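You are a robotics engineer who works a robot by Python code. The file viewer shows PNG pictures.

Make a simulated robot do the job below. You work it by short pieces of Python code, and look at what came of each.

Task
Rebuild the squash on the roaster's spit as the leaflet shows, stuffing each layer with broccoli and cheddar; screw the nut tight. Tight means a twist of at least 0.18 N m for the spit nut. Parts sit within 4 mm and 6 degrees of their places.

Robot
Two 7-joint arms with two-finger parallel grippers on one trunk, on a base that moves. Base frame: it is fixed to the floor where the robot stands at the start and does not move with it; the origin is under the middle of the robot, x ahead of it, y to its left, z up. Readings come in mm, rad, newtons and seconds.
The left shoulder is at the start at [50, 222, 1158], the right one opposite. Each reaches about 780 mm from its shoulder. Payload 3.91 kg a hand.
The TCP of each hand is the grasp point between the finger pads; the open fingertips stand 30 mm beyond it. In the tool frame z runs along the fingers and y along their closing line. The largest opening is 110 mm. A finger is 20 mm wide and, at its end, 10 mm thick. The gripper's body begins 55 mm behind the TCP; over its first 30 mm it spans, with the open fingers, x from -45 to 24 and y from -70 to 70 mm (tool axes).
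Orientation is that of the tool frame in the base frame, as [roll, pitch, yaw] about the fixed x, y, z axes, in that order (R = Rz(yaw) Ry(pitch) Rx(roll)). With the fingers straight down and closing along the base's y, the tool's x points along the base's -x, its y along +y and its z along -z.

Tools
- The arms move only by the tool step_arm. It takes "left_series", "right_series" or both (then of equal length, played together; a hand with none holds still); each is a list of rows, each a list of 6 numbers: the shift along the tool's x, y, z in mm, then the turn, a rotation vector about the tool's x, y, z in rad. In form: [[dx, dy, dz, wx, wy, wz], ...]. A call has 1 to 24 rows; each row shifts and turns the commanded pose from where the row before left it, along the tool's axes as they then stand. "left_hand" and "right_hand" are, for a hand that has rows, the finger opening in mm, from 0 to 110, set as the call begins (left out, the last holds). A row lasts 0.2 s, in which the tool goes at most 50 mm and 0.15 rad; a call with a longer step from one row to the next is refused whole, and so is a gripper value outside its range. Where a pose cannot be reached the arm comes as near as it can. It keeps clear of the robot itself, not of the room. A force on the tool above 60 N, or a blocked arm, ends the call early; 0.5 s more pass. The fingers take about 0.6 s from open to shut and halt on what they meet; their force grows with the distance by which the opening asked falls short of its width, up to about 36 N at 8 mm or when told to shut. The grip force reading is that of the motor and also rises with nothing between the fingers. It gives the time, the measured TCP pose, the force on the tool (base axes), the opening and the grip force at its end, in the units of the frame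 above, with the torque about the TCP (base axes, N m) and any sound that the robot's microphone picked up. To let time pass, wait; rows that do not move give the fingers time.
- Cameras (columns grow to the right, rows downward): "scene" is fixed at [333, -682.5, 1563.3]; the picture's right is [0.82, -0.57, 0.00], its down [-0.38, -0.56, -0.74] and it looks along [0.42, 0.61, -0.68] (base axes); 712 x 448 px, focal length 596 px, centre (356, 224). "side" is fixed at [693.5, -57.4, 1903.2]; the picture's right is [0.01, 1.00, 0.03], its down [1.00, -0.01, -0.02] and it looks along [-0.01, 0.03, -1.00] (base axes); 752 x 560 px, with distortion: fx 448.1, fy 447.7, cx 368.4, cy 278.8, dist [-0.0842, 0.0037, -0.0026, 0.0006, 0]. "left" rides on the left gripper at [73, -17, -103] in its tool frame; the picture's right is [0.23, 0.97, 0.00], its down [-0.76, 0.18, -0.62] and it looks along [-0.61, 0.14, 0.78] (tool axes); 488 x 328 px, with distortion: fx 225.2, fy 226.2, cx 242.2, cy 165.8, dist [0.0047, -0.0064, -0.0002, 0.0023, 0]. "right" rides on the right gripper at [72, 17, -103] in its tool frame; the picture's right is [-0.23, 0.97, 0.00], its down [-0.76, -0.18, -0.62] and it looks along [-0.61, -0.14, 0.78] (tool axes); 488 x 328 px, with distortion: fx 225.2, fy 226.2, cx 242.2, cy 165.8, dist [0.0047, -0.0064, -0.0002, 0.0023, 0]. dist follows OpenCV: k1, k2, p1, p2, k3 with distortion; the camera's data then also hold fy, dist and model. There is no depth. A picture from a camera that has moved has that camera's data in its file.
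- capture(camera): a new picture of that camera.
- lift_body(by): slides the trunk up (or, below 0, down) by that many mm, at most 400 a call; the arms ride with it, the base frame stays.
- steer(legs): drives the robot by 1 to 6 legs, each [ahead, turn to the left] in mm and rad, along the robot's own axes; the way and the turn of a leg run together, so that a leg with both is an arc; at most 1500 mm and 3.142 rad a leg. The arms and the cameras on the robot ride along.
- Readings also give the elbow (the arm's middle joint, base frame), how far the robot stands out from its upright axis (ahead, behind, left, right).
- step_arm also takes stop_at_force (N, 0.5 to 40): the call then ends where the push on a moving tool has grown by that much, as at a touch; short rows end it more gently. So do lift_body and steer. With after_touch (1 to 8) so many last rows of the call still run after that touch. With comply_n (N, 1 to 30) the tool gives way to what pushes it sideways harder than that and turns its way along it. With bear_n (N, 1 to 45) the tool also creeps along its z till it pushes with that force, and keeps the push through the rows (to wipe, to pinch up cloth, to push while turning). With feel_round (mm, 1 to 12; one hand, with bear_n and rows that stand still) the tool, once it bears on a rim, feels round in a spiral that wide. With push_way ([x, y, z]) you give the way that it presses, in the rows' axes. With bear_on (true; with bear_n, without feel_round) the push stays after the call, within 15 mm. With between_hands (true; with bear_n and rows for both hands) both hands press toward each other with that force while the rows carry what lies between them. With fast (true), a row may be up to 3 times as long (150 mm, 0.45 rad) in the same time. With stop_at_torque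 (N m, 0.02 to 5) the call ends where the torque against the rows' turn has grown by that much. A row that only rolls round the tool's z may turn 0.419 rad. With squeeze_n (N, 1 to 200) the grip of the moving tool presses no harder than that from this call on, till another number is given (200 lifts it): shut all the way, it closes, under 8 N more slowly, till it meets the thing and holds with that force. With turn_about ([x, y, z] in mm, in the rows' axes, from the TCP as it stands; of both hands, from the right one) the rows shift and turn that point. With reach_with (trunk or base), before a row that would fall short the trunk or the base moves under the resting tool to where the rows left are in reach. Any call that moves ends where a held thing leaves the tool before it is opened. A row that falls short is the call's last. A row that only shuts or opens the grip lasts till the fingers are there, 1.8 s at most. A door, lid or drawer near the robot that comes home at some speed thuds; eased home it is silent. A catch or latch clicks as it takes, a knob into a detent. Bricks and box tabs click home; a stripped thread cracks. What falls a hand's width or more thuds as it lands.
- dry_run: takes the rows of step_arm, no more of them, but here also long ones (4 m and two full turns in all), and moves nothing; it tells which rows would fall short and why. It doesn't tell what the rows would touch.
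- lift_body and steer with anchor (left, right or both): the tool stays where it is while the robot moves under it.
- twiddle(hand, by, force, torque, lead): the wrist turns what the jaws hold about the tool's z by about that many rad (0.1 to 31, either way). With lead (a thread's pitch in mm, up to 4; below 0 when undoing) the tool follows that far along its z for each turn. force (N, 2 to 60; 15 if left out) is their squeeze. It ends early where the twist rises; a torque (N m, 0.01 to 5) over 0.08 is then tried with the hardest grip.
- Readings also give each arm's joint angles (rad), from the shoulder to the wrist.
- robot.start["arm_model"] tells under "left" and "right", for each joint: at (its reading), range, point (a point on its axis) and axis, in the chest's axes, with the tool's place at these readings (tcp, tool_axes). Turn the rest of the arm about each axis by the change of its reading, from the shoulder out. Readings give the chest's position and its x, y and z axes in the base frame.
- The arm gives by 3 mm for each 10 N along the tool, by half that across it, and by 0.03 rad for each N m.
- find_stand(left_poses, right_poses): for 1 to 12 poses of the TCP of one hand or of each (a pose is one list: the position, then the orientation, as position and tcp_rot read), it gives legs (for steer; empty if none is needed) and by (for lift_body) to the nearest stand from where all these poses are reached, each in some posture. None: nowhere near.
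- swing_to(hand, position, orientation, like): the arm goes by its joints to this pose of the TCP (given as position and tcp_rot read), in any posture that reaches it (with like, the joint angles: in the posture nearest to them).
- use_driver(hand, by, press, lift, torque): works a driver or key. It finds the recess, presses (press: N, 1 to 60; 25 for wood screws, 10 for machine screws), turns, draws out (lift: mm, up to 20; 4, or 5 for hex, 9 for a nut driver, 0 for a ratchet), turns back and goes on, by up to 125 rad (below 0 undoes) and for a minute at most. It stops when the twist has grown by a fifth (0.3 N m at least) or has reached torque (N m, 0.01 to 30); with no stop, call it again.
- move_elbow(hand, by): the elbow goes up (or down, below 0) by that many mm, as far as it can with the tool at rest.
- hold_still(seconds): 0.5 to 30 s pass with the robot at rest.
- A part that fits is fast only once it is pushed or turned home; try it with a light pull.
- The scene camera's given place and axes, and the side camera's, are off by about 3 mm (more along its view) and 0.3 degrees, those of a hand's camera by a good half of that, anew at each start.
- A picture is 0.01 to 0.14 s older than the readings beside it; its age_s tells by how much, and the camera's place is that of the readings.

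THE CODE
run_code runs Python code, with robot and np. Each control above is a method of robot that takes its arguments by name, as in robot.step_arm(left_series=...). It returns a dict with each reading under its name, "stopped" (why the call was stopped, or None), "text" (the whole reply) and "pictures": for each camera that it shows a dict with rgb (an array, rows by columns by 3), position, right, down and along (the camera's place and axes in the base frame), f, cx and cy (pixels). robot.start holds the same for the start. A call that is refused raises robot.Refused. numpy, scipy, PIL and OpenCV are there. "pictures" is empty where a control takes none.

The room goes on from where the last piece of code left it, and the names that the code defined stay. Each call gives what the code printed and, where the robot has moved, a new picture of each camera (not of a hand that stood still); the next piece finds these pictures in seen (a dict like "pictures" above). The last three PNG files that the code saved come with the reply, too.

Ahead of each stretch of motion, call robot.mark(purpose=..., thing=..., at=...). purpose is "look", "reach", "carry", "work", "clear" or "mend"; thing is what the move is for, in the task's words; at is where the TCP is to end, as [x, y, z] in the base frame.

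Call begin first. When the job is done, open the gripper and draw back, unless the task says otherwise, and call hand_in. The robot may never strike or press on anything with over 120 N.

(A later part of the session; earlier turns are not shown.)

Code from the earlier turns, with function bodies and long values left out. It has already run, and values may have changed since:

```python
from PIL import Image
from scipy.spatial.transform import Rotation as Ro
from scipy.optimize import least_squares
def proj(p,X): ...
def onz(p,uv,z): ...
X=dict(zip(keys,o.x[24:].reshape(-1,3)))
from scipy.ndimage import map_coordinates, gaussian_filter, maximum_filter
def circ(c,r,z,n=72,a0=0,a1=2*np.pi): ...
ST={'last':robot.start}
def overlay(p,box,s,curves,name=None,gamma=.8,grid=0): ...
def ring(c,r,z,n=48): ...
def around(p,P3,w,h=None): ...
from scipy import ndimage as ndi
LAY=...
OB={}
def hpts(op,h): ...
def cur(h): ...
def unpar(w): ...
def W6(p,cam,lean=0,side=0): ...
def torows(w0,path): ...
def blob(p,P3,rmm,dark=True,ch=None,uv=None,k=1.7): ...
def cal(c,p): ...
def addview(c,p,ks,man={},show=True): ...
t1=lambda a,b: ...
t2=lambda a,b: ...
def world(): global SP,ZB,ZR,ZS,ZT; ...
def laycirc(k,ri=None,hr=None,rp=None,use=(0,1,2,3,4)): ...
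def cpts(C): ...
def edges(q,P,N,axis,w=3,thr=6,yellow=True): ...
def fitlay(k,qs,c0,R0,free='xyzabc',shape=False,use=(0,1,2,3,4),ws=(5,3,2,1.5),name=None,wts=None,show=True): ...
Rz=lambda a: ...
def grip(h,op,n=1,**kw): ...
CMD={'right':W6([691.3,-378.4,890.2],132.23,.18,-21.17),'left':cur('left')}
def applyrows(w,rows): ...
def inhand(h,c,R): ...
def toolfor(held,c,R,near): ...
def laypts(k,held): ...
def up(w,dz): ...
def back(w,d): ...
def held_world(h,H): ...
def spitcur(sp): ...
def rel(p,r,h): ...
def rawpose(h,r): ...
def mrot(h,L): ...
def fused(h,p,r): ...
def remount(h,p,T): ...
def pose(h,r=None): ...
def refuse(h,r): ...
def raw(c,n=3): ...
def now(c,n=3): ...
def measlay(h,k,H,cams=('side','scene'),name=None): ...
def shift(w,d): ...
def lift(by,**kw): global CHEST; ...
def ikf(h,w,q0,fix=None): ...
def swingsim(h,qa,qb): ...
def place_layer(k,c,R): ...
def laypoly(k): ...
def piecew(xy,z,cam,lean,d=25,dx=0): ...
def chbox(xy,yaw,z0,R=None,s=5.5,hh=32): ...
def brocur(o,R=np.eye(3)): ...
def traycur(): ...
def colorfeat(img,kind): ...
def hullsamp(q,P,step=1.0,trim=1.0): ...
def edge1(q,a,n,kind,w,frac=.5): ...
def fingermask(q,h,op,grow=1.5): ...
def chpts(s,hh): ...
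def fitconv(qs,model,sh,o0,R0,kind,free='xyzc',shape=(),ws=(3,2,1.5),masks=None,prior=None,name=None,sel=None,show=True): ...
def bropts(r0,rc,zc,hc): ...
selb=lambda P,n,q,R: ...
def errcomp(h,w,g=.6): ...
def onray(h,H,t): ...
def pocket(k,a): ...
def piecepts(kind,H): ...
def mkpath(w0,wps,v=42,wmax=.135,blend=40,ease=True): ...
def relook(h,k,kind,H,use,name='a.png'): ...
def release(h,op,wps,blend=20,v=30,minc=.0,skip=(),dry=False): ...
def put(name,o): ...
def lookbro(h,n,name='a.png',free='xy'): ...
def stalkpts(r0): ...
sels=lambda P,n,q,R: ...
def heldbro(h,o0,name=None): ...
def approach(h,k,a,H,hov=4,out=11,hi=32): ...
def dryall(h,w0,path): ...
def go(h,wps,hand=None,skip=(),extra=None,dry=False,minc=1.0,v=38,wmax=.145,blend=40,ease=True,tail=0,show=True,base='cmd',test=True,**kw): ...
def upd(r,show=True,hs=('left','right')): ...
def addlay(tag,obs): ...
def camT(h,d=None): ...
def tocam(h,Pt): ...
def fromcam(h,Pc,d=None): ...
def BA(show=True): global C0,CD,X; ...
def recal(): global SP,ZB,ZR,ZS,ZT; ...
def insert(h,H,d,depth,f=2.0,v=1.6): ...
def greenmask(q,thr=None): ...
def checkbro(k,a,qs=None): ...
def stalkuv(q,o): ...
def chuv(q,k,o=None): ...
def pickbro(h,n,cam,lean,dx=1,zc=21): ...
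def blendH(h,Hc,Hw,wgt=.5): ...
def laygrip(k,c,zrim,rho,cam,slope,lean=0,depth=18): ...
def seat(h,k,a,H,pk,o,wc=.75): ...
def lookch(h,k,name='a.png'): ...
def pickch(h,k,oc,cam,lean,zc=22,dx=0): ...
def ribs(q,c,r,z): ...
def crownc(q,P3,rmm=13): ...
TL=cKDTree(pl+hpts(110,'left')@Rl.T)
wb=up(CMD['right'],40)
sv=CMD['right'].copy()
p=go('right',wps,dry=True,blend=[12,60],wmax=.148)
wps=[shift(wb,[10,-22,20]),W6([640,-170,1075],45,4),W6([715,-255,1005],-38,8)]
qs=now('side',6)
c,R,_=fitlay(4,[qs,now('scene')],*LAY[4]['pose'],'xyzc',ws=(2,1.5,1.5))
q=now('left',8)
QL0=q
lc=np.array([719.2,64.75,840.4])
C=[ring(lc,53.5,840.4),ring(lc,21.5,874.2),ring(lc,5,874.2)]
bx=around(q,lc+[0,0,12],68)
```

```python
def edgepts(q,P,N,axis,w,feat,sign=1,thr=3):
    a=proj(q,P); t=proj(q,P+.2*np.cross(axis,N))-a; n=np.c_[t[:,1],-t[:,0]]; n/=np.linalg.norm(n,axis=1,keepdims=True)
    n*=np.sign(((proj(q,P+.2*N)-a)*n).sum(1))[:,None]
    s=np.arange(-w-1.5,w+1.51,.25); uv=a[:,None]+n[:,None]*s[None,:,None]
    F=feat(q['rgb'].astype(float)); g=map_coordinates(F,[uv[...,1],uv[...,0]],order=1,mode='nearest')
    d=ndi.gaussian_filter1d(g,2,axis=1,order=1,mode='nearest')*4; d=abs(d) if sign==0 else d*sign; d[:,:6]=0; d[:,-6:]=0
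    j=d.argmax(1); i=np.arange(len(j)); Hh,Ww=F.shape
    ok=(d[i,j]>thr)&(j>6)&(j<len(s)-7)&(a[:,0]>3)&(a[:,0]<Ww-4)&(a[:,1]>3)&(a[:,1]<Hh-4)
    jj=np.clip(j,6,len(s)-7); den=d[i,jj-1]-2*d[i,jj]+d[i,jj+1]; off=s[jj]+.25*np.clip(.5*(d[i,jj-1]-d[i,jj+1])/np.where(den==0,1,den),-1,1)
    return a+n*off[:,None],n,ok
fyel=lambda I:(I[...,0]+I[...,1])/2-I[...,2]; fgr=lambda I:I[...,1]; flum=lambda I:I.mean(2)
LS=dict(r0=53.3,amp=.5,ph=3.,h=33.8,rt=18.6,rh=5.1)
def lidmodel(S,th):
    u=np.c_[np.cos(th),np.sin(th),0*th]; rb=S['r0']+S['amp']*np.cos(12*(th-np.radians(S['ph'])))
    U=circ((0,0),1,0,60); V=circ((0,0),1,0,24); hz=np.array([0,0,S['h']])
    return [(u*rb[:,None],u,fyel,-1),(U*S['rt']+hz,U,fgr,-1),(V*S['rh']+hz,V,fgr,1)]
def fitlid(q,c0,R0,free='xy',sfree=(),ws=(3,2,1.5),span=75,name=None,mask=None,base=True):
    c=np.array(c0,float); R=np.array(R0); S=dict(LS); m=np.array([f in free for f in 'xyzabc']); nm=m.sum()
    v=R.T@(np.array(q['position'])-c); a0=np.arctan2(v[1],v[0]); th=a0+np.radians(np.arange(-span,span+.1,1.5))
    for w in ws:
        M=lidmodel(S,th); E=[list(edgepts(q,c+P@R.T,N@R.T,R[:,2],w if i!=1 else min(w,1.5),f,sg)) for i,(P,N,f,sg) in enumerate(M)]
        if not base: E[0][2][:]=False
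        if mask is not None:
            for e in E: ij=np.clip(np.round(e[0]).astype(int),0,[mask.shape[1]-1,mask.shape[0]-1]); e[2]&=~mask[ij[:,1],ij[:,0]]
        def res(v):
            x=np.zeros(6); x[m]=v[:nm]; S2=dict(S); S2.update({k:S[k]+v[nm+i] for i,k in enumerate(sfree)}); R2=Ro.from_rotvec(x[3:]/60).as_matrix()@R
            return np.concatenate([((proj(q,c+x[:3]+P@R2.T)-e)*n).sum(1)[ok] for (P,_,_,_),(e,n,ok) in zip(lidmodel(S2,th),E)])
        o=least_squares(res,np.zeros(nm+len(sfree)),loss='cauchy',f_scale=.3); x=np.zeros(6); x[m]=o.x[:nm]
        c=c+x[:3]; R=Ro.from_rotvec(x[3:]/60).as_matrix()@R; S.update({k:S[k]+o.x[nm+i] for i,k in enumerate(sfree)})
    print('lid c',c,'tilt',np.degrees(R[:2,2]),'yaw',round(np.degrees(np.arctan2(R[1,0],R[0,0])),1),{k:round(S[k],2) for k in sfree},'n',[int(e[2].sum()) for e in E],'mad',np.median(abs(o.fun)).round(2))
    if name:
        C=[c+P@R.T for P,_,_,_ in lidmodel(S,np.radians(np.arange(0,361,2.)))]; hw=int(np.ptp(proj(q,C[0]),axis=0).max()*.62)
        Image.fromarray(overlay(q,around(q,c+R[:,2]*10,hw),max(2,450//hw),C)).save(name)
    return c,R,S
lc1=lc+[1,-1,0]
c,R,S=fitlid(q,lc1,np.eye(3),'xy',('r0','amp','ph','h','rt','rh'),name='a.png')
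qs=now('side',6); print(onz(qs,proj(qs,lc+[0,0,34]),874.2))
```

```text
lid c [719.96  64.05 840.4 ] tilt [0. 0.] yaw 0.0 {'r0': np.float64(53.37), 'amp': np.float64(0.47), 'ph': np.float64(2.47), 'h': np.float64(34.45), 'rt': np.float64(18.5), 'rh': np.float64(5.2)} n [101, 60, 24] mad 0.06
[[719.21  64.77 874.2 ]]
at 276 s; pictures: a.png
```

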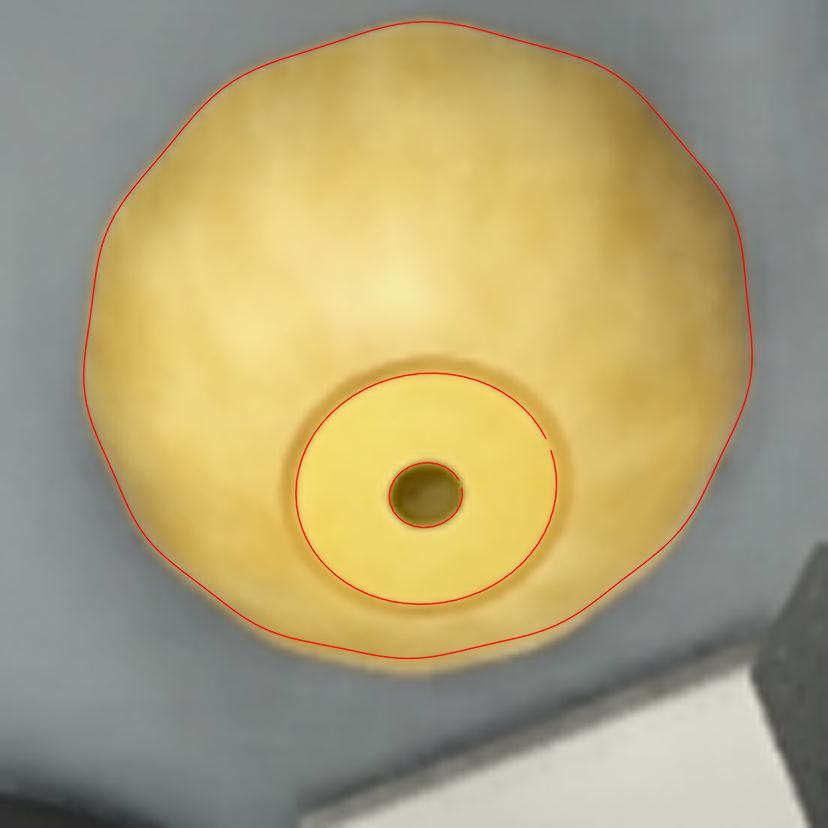

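```python
LS.update({k:float(S[k]) for k in ('r0','amp','ph','h','rt','rh')})
lcm=np.array([719.6,64.4,840.4]); OB['lid']=(lcm,OB['lid'][1])
wH=W6([lcm[0],lcm[1],840.4+30+13],47.5)
robot.mark(purpose='reach',thing='squash lid',at=[719.6,64.4,871.])
r=go('left',[up(wH,32),wH],v=16,blend=14,tail=1)
q=now('left',6); fm=fingermask(q,'left',110)
c,R,S=fitlid(q,lcm,np.eye(3),'xyz',name='a.png',mask=fm)
p,Rh=pose('left'); print('lid in tool',Rh.T@(c-p))
c2,R,S=fitlid(q,lcm,np.eye(3),'xy',mask=fm); print('lid in tool',Rh.T@(c2-p))
```

```text
8 rows; clearance [('lid', (6.9, 6)), ('table', (12.8, 6)), ('leaflet', (19.8, 6)), ('tray', (20.3, 6)), ('arm', (129.9, 6))]
left pose [719.08  64.84 882.79  47.55   0.28  -0.07] F [-0.6, 0.2, 0.2] T [0.04, 0.03, 0.03] op 110.2 gf 0.1 q [ 1.71  0.12 -2.2   1.07 -1.11  1.12  1.63] elb [525.0, 240.2, 1189.7]
t 277.5 stopped: None chest [176.4, 0.1, 1160.1]
  > left joints allow a turn about the tool's z of: [4.538, -1.396]
   to goal [-0.52  0.44 -0.61  0.05  0.28 -0.07]  to cmd [-0.52  0.44 -0.61  0.05  0.28 -0.07]
lid c [719.58  64.87 841.33] tilt [0. 0.] yaw 0.0 {} n [101, 60, 24] mad 0.08
lid in tool [ 0.57  0.31 41.46]
lid c [719.52  64.72 840.4 ] tilt [0. 0.] yaw 0.0 {} n [101, 60, 24] mad 0.29
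lid in tool [ 0.42  0.36 42.39]
at 278 s; pictures: scene, left, side, a.png
```

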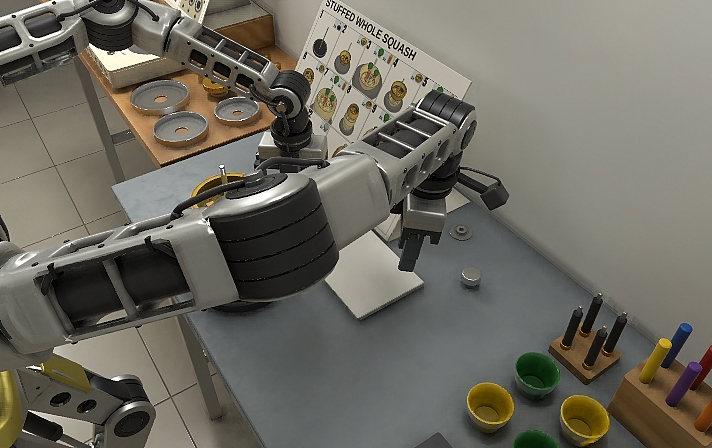

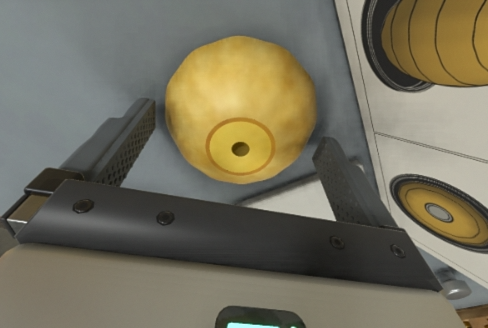

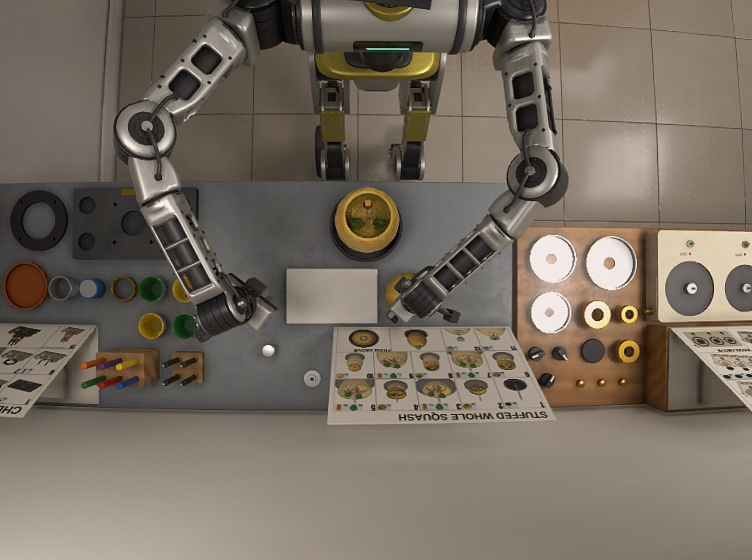

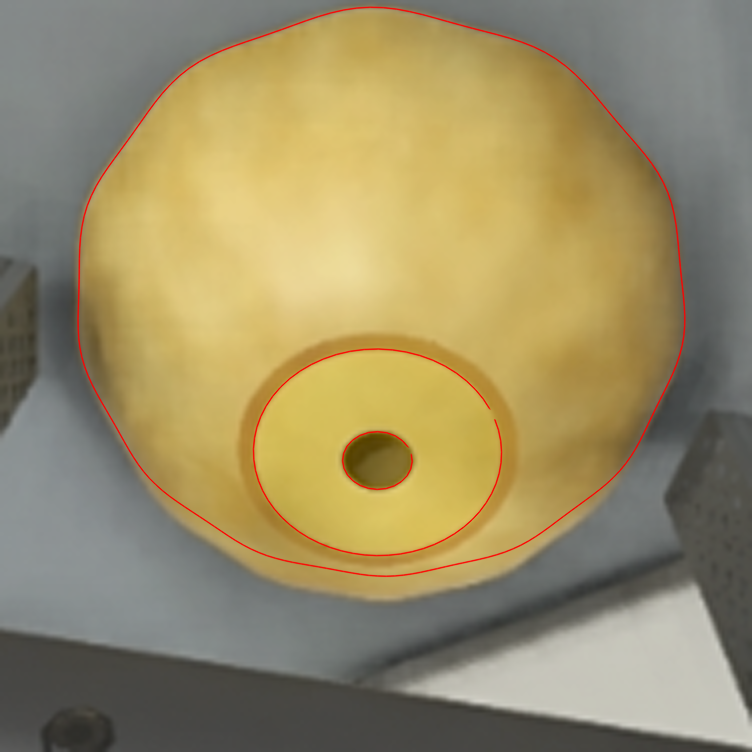

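```python
d=Rh@np.array([.5,.3,0])
r=go('left',[shift(CMD['left'],[d[0]*.6,d[1]*.6,-13.2])],v=1.7,ease=False,skip=('table',),minc=0,stop_at_force=2.)
q=now('left',6); fm=fingermask(q,'left',110)
c,R,S=fitlid(q,lcm,np.eye(3),'xyz',name='a.png',mask=fm)
p,Rh=pose('left'); print('lid in tool',Rh.T@(c-p))
```

```text
8 rows; clearance [('lid', (1.4, 7)), ('leaflet', (17.4, 5)), ('tray', (20.1, 0)), ('arm', (129.0, 7))]
left pose [718.11  64.34 869.5   47.5    0.29  -0.08] F [0.2, 0.2, 1.1] T [0.0, 0.0, -0.02] op 110.2 gf 0.1 q [ 1.69  0.11 -2.21  1.06 -1.12  1.1   1.63] elb [523.3, 236.9, 1182.7]
t 279.9 stopped: stopped in row 8 (left hand): the force on the tool changed by as much as was asked; the commanded pose now lies on the row's line, as far along as the tool got chest [176.4, 0.0, 1160.1]
  > left joints allow a turn about the tool's z of: [4.538, -1.396]
  > stopped in row 8 (left hand): the force on the tool changed by as much as was asked; the commanded pose now lies on the row's line, as far along as the tool got
STOPPED stopped in row 8 (left hand): the force on the tool changed by as much as was asked; the commanded pose now lies on the row's line, as far along as the tool got
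   to goal [-1.83 -0.16 -0.7   0.    0.29 -0.08]  to cmd [0. 0. 0. 0. 0. 0.]
lid c [719.15  64.84 840.37] tilt [0. 0.] yaw 0.0 {} n [101, 60, 24] mad 0.08
lid in tool [ 1.22  0.39 29.12]
at 280 s; pictures: scene, left, side, a.png
```

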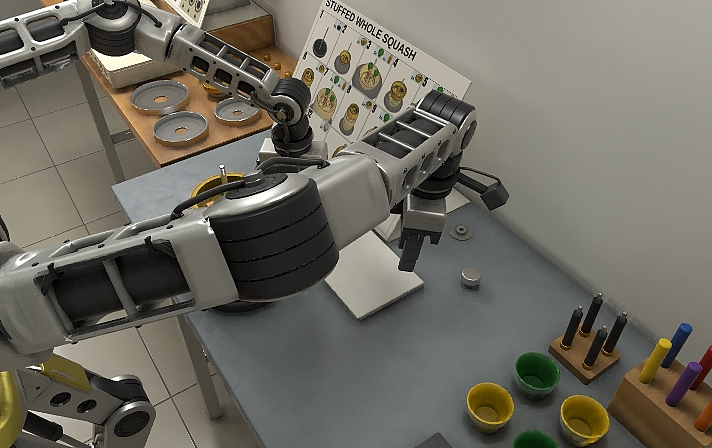

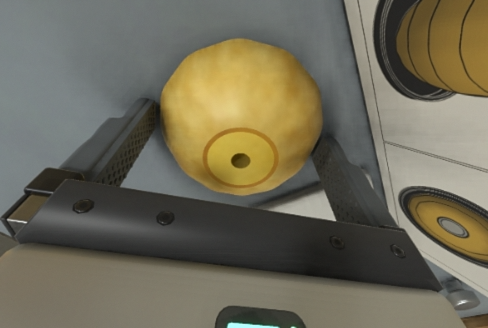

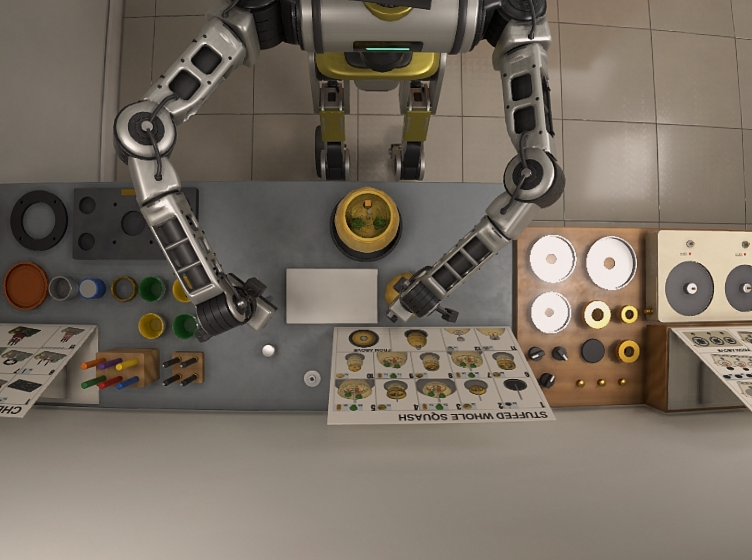

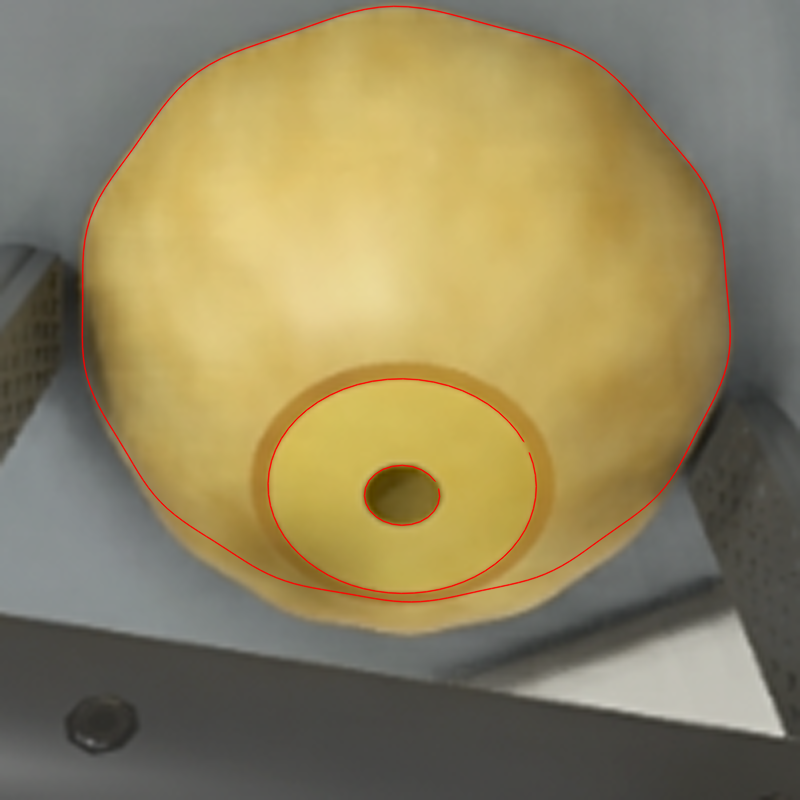

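```python
r=grip('left',0,squeeze_n=24)
def lidtool(free='xyzabc',name=None,Hl=None):
    q=now('left',5); fm=fingermask(q,'left',ST['last']['left_opening'])
    c0,R0=(lcm,np.eye(3)) if Hl is None else held_world('left',Hl)
    c,R,S=fitlid(q,c0,R0,free,name=name,mask=fm); Hn=inhand('left',c,R); print('lid in tool',Hn[0]); return Hn
H=lidtool()
robot.mark(purpose='carry',thing='squash lid',at=[555.2,-32.4,1041.])
r=go('left',[up(CMD['left'],5)],v=2.5,ease=False,skip=('table','lid'),tail=2)
H1=lidtool(Hl=H,name='a.png')
```

```text
left pose [718.25  64.52 872.01  47.44   0.22  -0.14] F [-1.4, 0.6, 7.3] T [0.05, 0.05, -0.03] op 103.0 gf 21.3 q [ 1.69  0.11 -2.21  1.06 -1.12  1.1   1.63] elb [522.3, 239.9, 1187.0]
t 280.8 stopped: None chest [176.7, 1.5, 1159.5]
  > left joints allow a turn about the tool's z of: [4.538, -1.396]
lid c [719.23  65.16 839.72] tilt [ 0.09 -0.2 ] yaw -0.8 {} n [96, 60, 24] mad 0.11
lid in tool [ 1.26  0.21 32.29]
4 rows; clearance [('leaflet', (21.9, 0)), ('tray', (22.3, 0)), ('arm', (129.0, 0))]
left pose [718.99  63.62 878.11  47.27   0.04  -0.25] F [-1.3, -1.3, 6.4] T [0.04, 0.03, 0.06] op 98.0 gf 15.0 q [ 1.7   0.11 -2.21  1.07 -1.12  1.11  1.63] elb [524.6, 239.1, 1186.7]
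t 281.7 stopped: None chest [176.7, 1.4, 1159.5]
  > left joints allow a turn about the tool's z of: [4.538, -1.396]
   to goal [ 0.88 -0.72  3.62 -0.23 -0.25 -0.17]  to cmd [ 0.88 -0.72  3.62 -0.23 -0.25 -0.17]
lid c [774.76 108.35 953.92] tilt [-29.04  34.43] yaw -21.7 {} n [0, 1, 4] mad 0.0
lid in tool [ 70.65  10.96 -75.8 ]
at 282 s; pictures: scene, left, side, a.png
```

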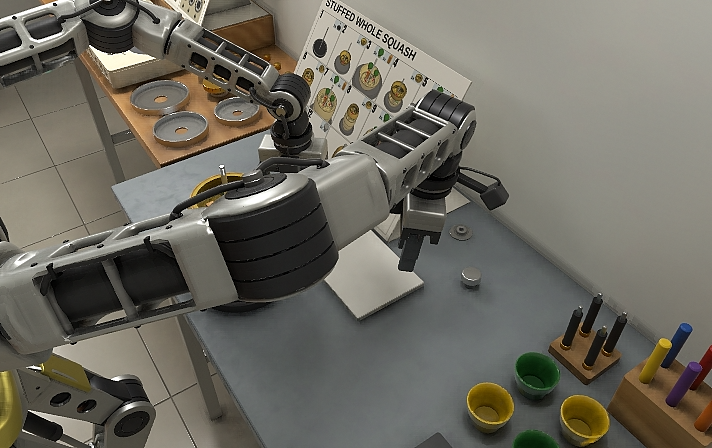

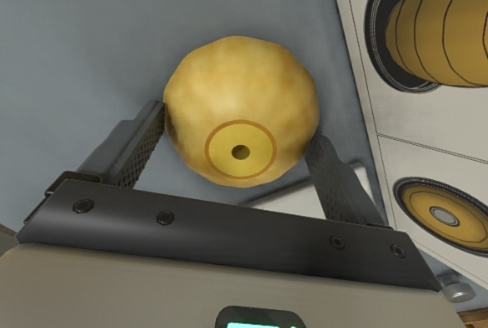

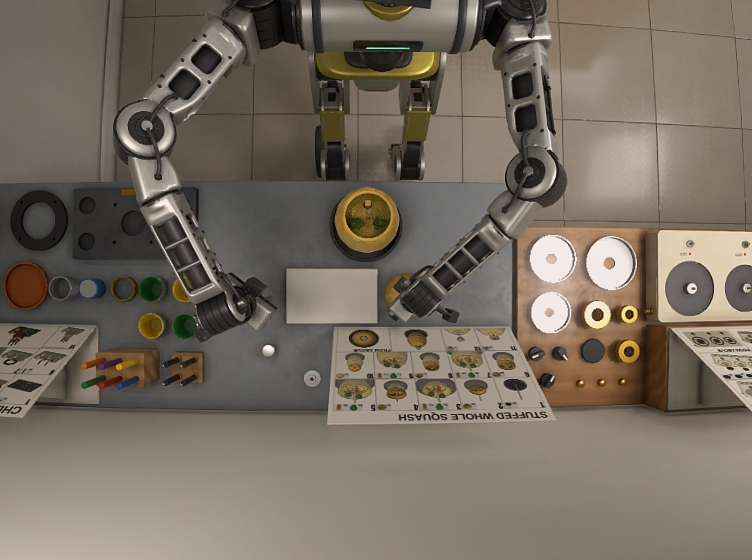

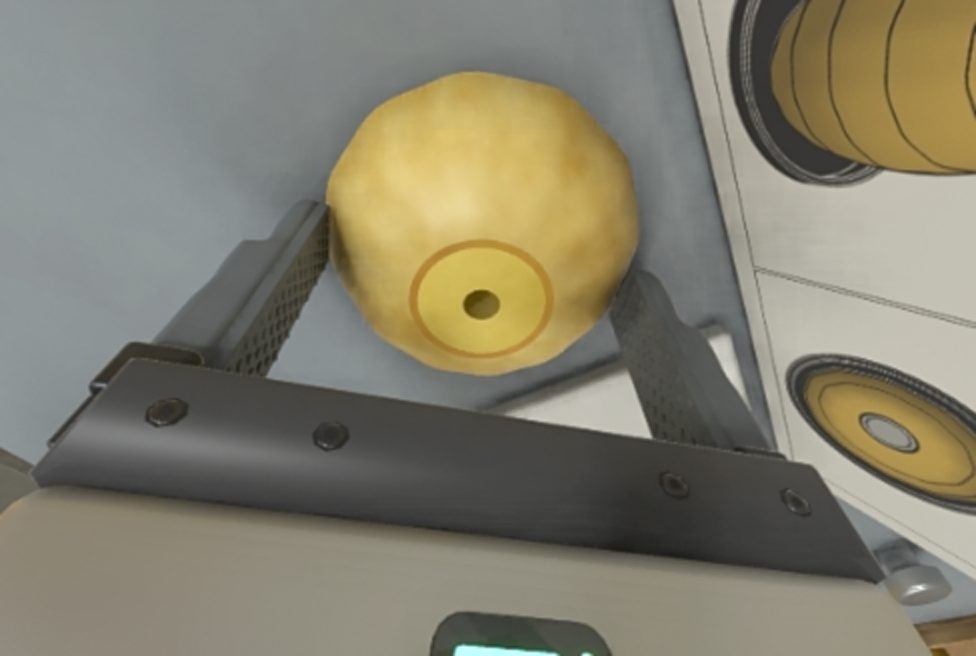

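```python
r=robot.capture(camera='left'); print(r['text'])
q=now('left',8); fm=fingermask(q,'left',98)
c,R,S=fitlid(q,lcm,np.eye(3),'xy',mask=fm); print(inhand('left',c,R)[0])
Image.fromarray(np.hstack([overlay(q,(110,75,200,165),10,[]),overlay(q,(280,105,370,195),10,[])])).save('a.png')
```

```text
taken
lid c [720.06  64.03 840.4 ] tilt [0. 0.] yaw 0.0 {} n [98, 60, 24] mad 0.36
[ 1.05  0.34 37.71]
at 282 s; pictures: a.png
```

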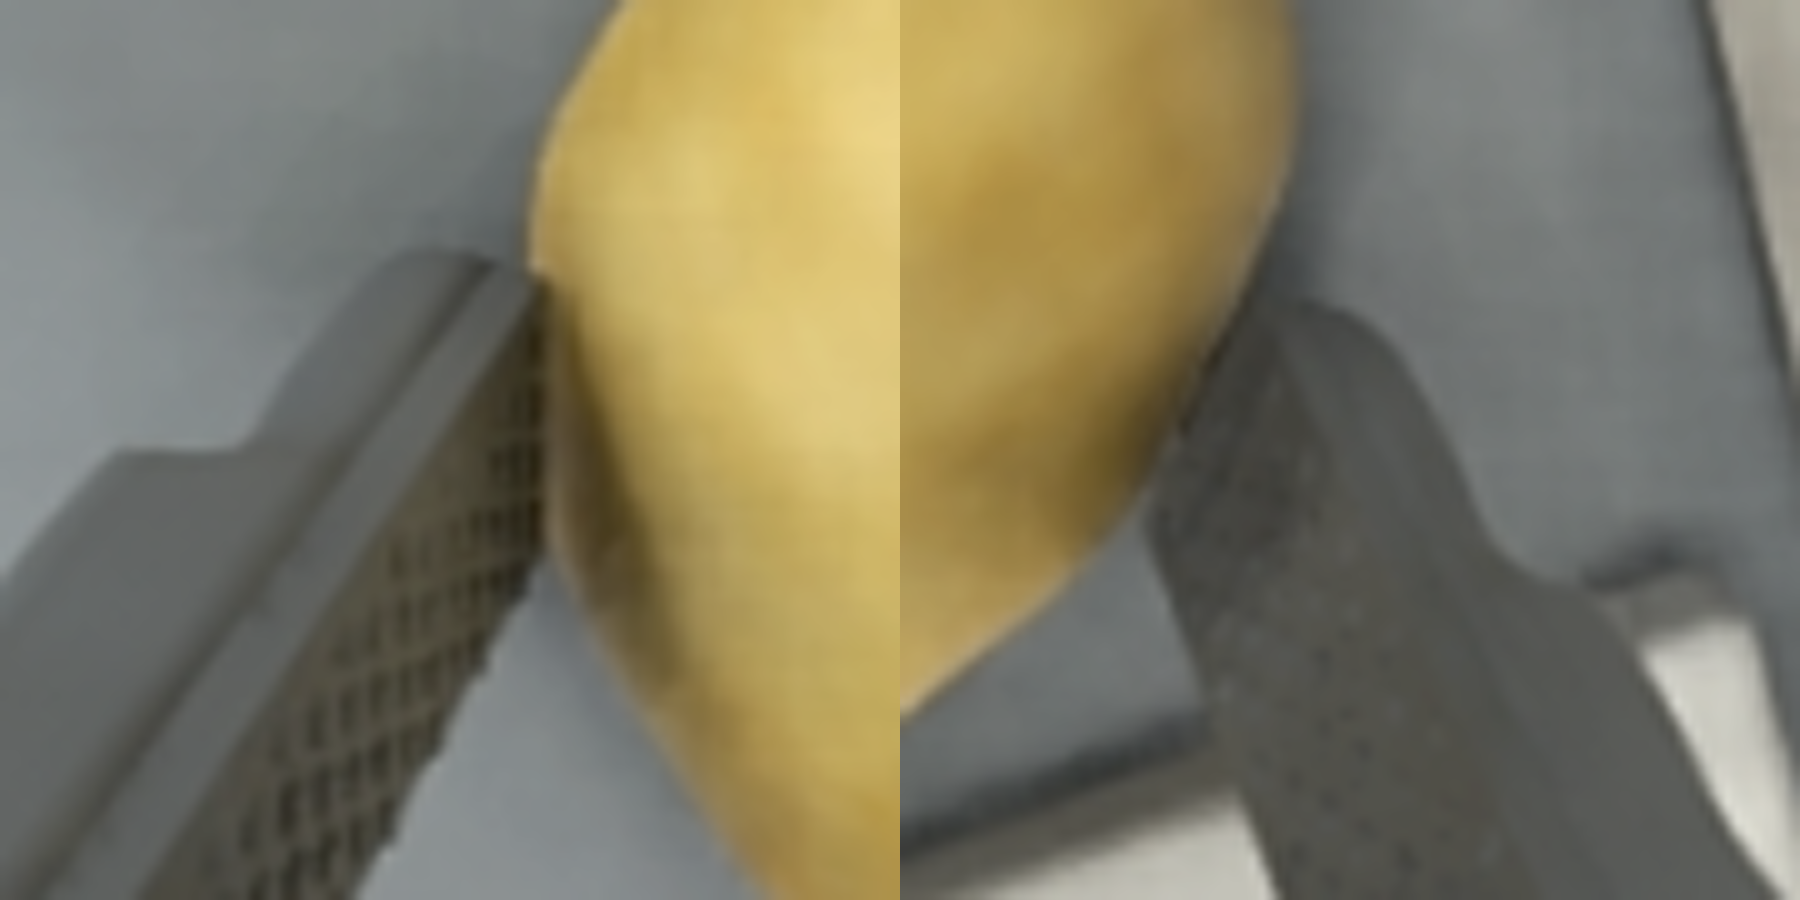

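```python
for i in range(3):
    r=robot.hold_still(seconds=.6); print(r['t'],r['left_position'],r['left_wrist_force'],r['left_wrist_torque'],r['left_opening'],r['left_gripper_force'])
r=upd(r,True,('left',))
```

```text
282.3 [718.8, 63.0, 879.3] [-0.6, 1.4, 6.7] [-0.01, 0.02, -0.03] 96.6 17.8
282.9 [719.0, 63.9, 879.4] [-0.3, -0.5, 8.8] [-0.07, -0.03, -0.07] 95.7 20.6
283.5 [719.0, 63.9, 879.4] [-0.3, 0.9, 8.2] [-0.01, -0.08, -0.12] 95.6 20.7
left pose [719.2   63.71 879.33  47.4    0.39  -0.24] F [-0.3, 0.9, 8.2] T [-0.01, -0.08, -0.12] op 95.6 gf 20.7 q [ 1.7   0.11 -2.2   1.06 -1.11  1.12  1.62] elb [525.5, 240.6, 1189.8]
t 283.5 stopped: None chest [176.6, 1.4, 1159.5]
at 284 s; pictures: scene, side
```

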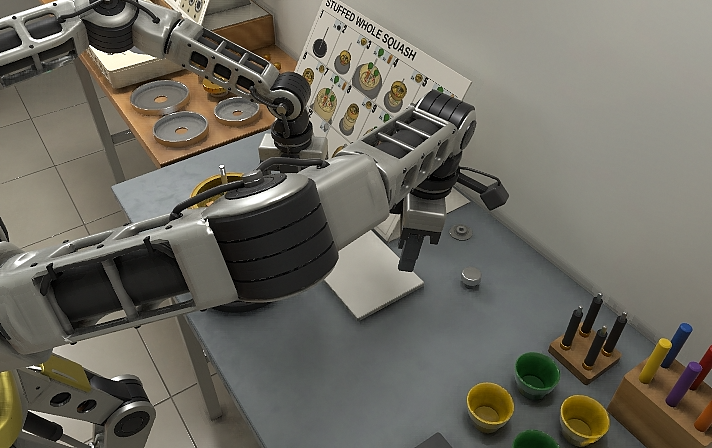

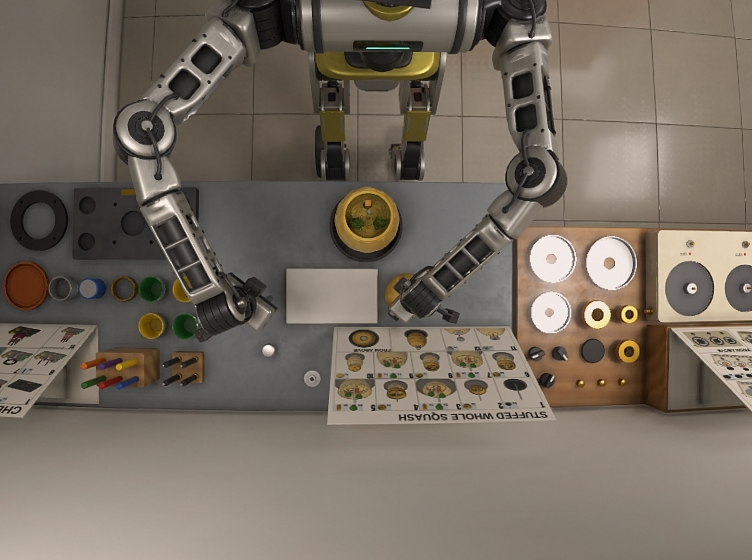

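```python
q=now('left',10)
def ov2(q,P,hw,k,C,lo=None):
    a=overlay(q,around(q,P,hw),k,C,gamma=.6); return a
top=np.array([719.9,64.1,874.8])
T=[ov2(QL0,top,10,30,[ring(top,5.2,874.8-d) for d in (0,)]),ov2(QL0,top,10,30,[ring(top,5.2,874.8-d) for d in (8,15,22)]),ov2(q,top,10,30,[])]
Image.fromarray(np.hstack(T)).save('a.png')
qs=now('side',8); qc=now('scene',8)
Image.fromarray(np.hstack([overlay(qs,(440,140,560,260),8,[]),overlay(qc,(70,110,190,230),8,[])])).save('b.png')
print(onz(qs,np.array([[511.5,183.]]),840.4), onz(qc,np.array([[111,186.]]),840.4))
print({k:v for k,v in X.items() if 'tab' in k.lower() or 'cor' in k.lower()})
```

```text
[[451.34 322.99 840.4 ]] [[451.62 318.95 840.4 ]]
{}
at 284 s; pictures: a.png, b.png
```

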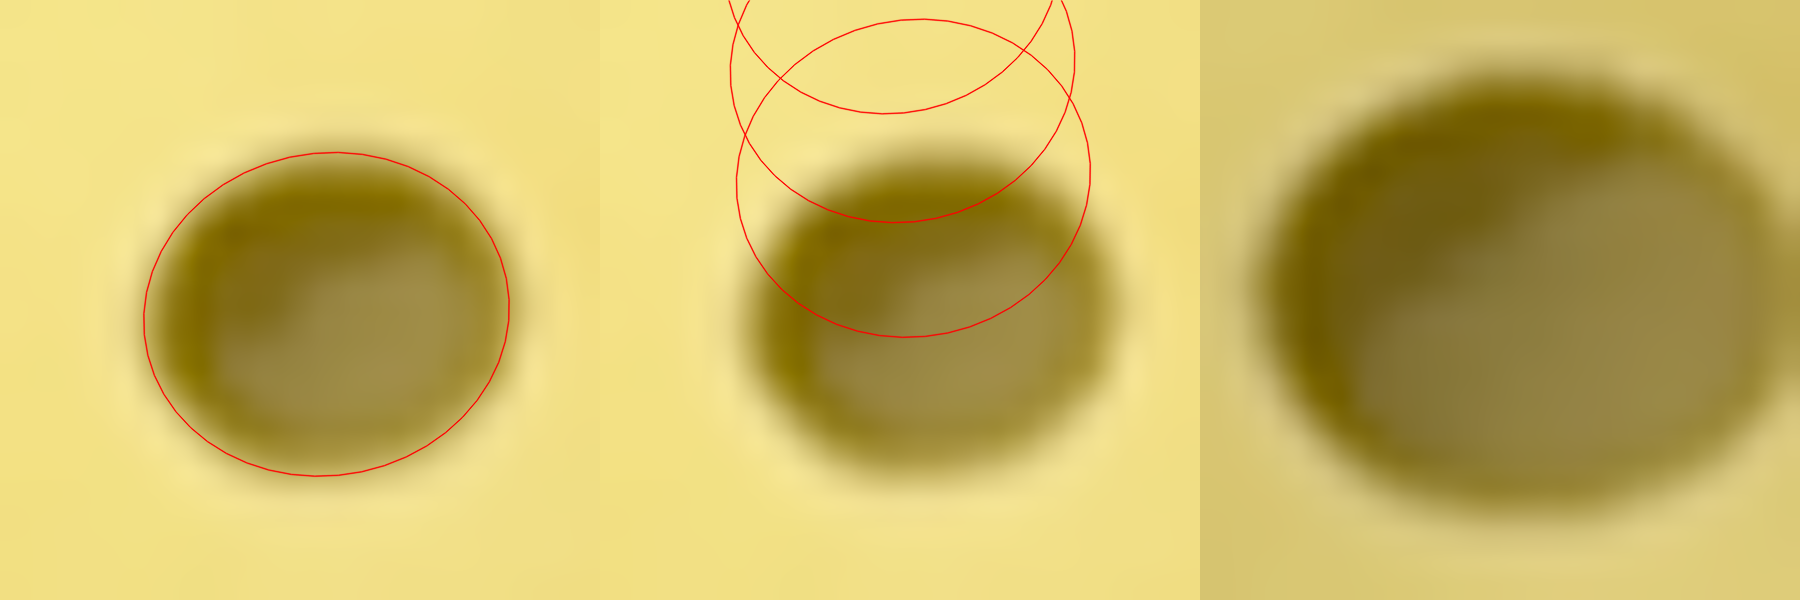

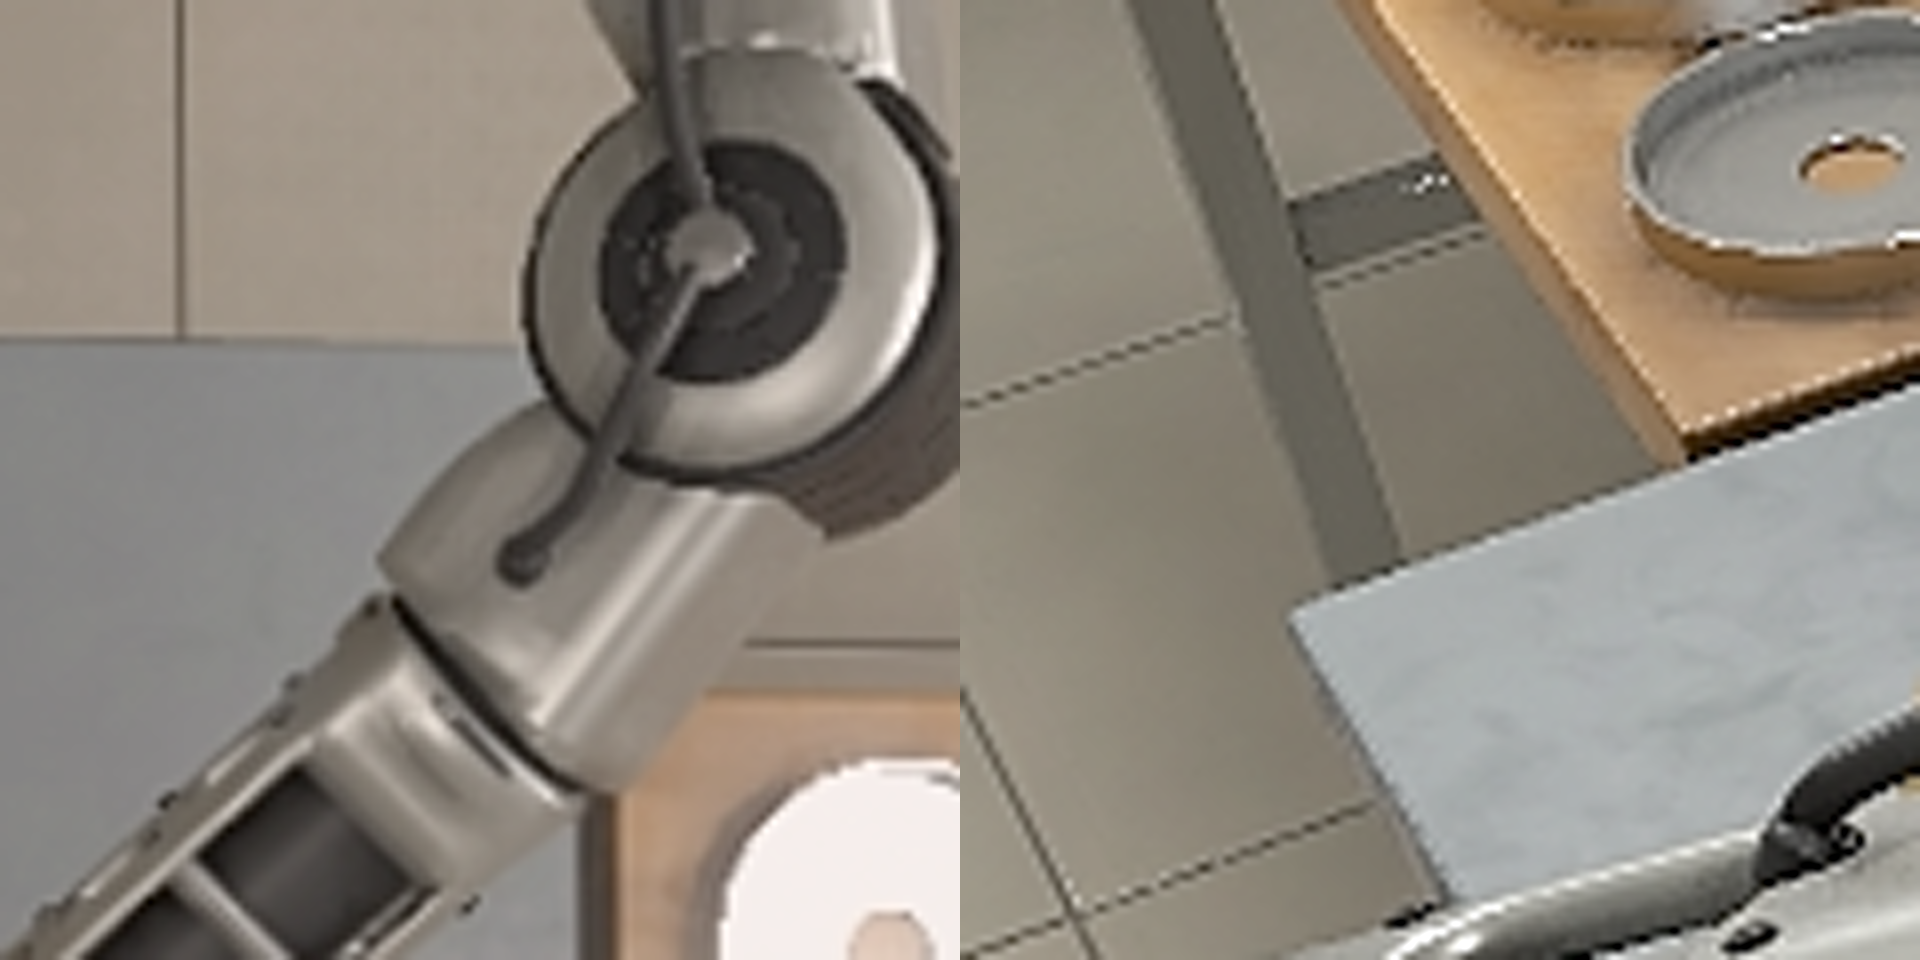

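```python
def fitline(q,A,B,N,w=3,n=40,feat=flum,sign=0,thr=3,mask=None):
    P=np.linspace(A,B,n); e,nn,ok=edgepts(q,P,np.tile(N,(n,1)).astype(float),np.array([0,0,1.]),w,feat,sign,thr)
    if mask is not None: ij=np.clip(np.round(e).astype(int),0,[mask.shape[1]-1,mask.shape[0]-1]); ok&=~mask[ij[:,1],ij[:,0]]
    return onz(q,e[ok],840.4)
fb=lambda I:I[...,2]
E1=fitline(qc,[451.6,314,840.4],[451.6,220,840.4],[-1,0,0],2,feat=fb,sign=-1); E2=fitline(qc,[456,319,840.4],[550,319,840.4],[0,1,0],2,feat=fb,sign=-1)
print(np.polyfit(E1[:,1]-319,E1[:,0],1),np.polyfit(E2[:,0]-451,E2[:,1],1),len(E1),len(E2))
E3=fitline(qs,[451.6,240,840.4],[451.6,110,840.4],[-1,0,0],2,feat=lambda I:I[...,0]-I[...,2],sign=1,thr=1.5); print(np.polyfit(E3[:,1]-319,E3[:,0],1),len(E3))
A_=26; tgt=np.array([451.6+A_,319-A_]); d=tgt-np.array([719.9,64.2]); print(d,np.degrees(np.arctan2(d[1],d[0])),np.linalg.norm(d))
u=d/np.linalg.norm(d)
wE=W6([*(tgt+u*3.3),873.5],47); wT=W6([*tgt,873.5],-45); wG=up(wT,-7)
go('left',[wE],hand=110,dry=True,skip=('lid',),v=16)
print(robot.dry_run(left_series=torows(CMD['left'],np.vstack([np.linspace(CMD['left'],wE,9)[1:],np.linspace(wE,wT,8)[1:],wG,up(wG,100),W6([555,-32,1095],-15)])))['text'])
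print(robot.start['arm_model']['left'])
```

```text
[  0.01 450.37] [ -0.01 320.26] 40 40
[  0.02 451.33] 40
[-242.3  228.8] 136.64143791248847 333.254752404223
24 rows; clearance [('table', (2.9, 20)), ('leaflet', (25.1, 0)), ('tray', (25.3, 0)), ('arm', (128.8, 3))]
every row is in reach
every row is in reach
{'at': [1.87815, 0.67684, -1.55963, 1.50447, -1.34216, 1.78757, -2.28708], 'range': [[-1.15192, 2.96706], [-0.40143, 2.56563], [-2.56563, 2.56563], [0.03491, 2.51327], [-2.86234, 2.86234], [-2.00713, 2.00713], [-3.00197, 3.00197]], 'point': [[50.0, 157.8, 0.0], [50.0, 222.2, 0.0], [116.3, 278.2, 21.1], [283.0, 393.0, 74.2], [356.2, 338.7, 98.5], [481.8, 194.5, 140.7], [481.8, 194.5, 85.7]], 'axis': [[0.0, -1.0, 0.0], [-0.3025, 0.0, 0.9531], [-0.7431, -0.6263, -0.2359], [0.3092, -0.0088, -0.9509], [-0.6415, 0.7363, -0.2154], [0.7539, 0.657, 0.0007], [-0.0008, -0.0002, 1.0]], 'slides': [False, False, False, False, False, False, False], 'tcp': [481.9, 194.5, -49.3], 'tool_axes': [[-1.0, -0.0004, -0.0008], [-0.0004, 1.0, 0.0002], [0.0008, 0.0002, -1.0]]}
at 284 s; pictures: scene, side
```

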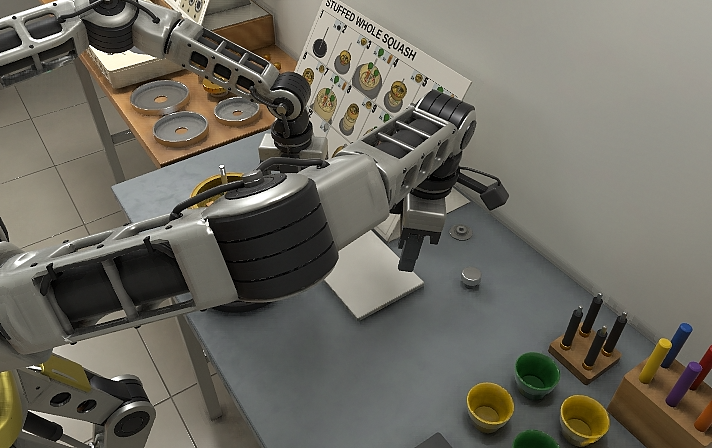

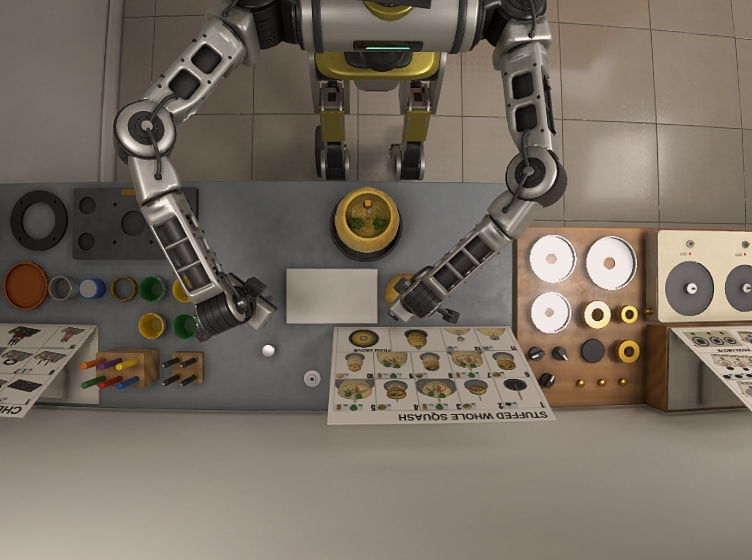

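```python
CORN=np.array([451.0,320.2]); tgt=CORN+[A_,-A_]; s0=np.array([719.9,64.2]); d=tgt-s0; u=d/np.linalg.norm(d); print(tgt,np.degrees(np.arctan2(u[1],u[0])))
robot.mark(purpose='work',thing='squash lid (slide it to the table corner, where its edge can be gripped)',at=[float(tgt[0]),float(tgt[1]),873.5])
w0=CMD['left']; w1=W6([*(s0+u*150),873.6],46.8,0,0)
path=np.vstack([w0,up(w0,-.8),mkpath(up(w0,-.8),[w1],v=13)])
path[2]=path[2]*.6+path[1]*.4
rows=torows(w0,path); print(len(rows))
r=upd(robot.step_arm(left_series=rows,left_hand=110.),True,('left',)); CMD['left']=cur('left') if r['stopped'] else applyrows(w0,rows)
def lidnow(guess=None,free='xyzc',name='a.png',yaw=None):
    global LIDR
    q=now('left',5); fm=fingermask(q,'left',ST['last']['left_opening']); p,Rh=pose('left')
    c0=np.r_[(p+Rh@np.array([1,-3.3,33]))[:2],840.4] if guess is None else guess
    c,R,S=fitlid(q,c0,LIDR,'xy',ws=(6,4,3),mask=fm)
    c,R,S=fitlid(q,c,R,free,ws=(3,2,1.5),mask=fm,name=name); LIDR=R; print('lid in tool',Rh.T@(c-p)); return c,R,q
LIDR=np.eye(3)
c,R,q=lidnow()
```

```text
[477.  294.2] 136.56255510303683
16
left pose [612.32 166.93 874.36  46.7    0.14  -0.44] F [0.1, -0.9, 1.1] T [-0.07, -0.12, 0.03] op 110.3 gf 0.1 q [ 1.8   0.61 -2.21  1.78 -1.47  1.04  1.9 ] elb [478.1, 381.7, 1206.6]
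t 287.9 stopped: None chest [177.2, -0.1, 1161.6]
  > left joints allow a turn about the tool's z of: [4.887, -1.222]
lid c [611.37 169.47 840.4 ] tilt [0. 0.] yaw 0.0 {} n [17, 8, 5] mad 0.91
lid c [611.67 170.11 841.07] tilt [0. 0.] yaw -0.0 {} n [7, 8, 3] mad 0.55
lid in tool [ 1.95 -2.91 33.26]
at 288 s; pictures: scene, left, side, a.png
```

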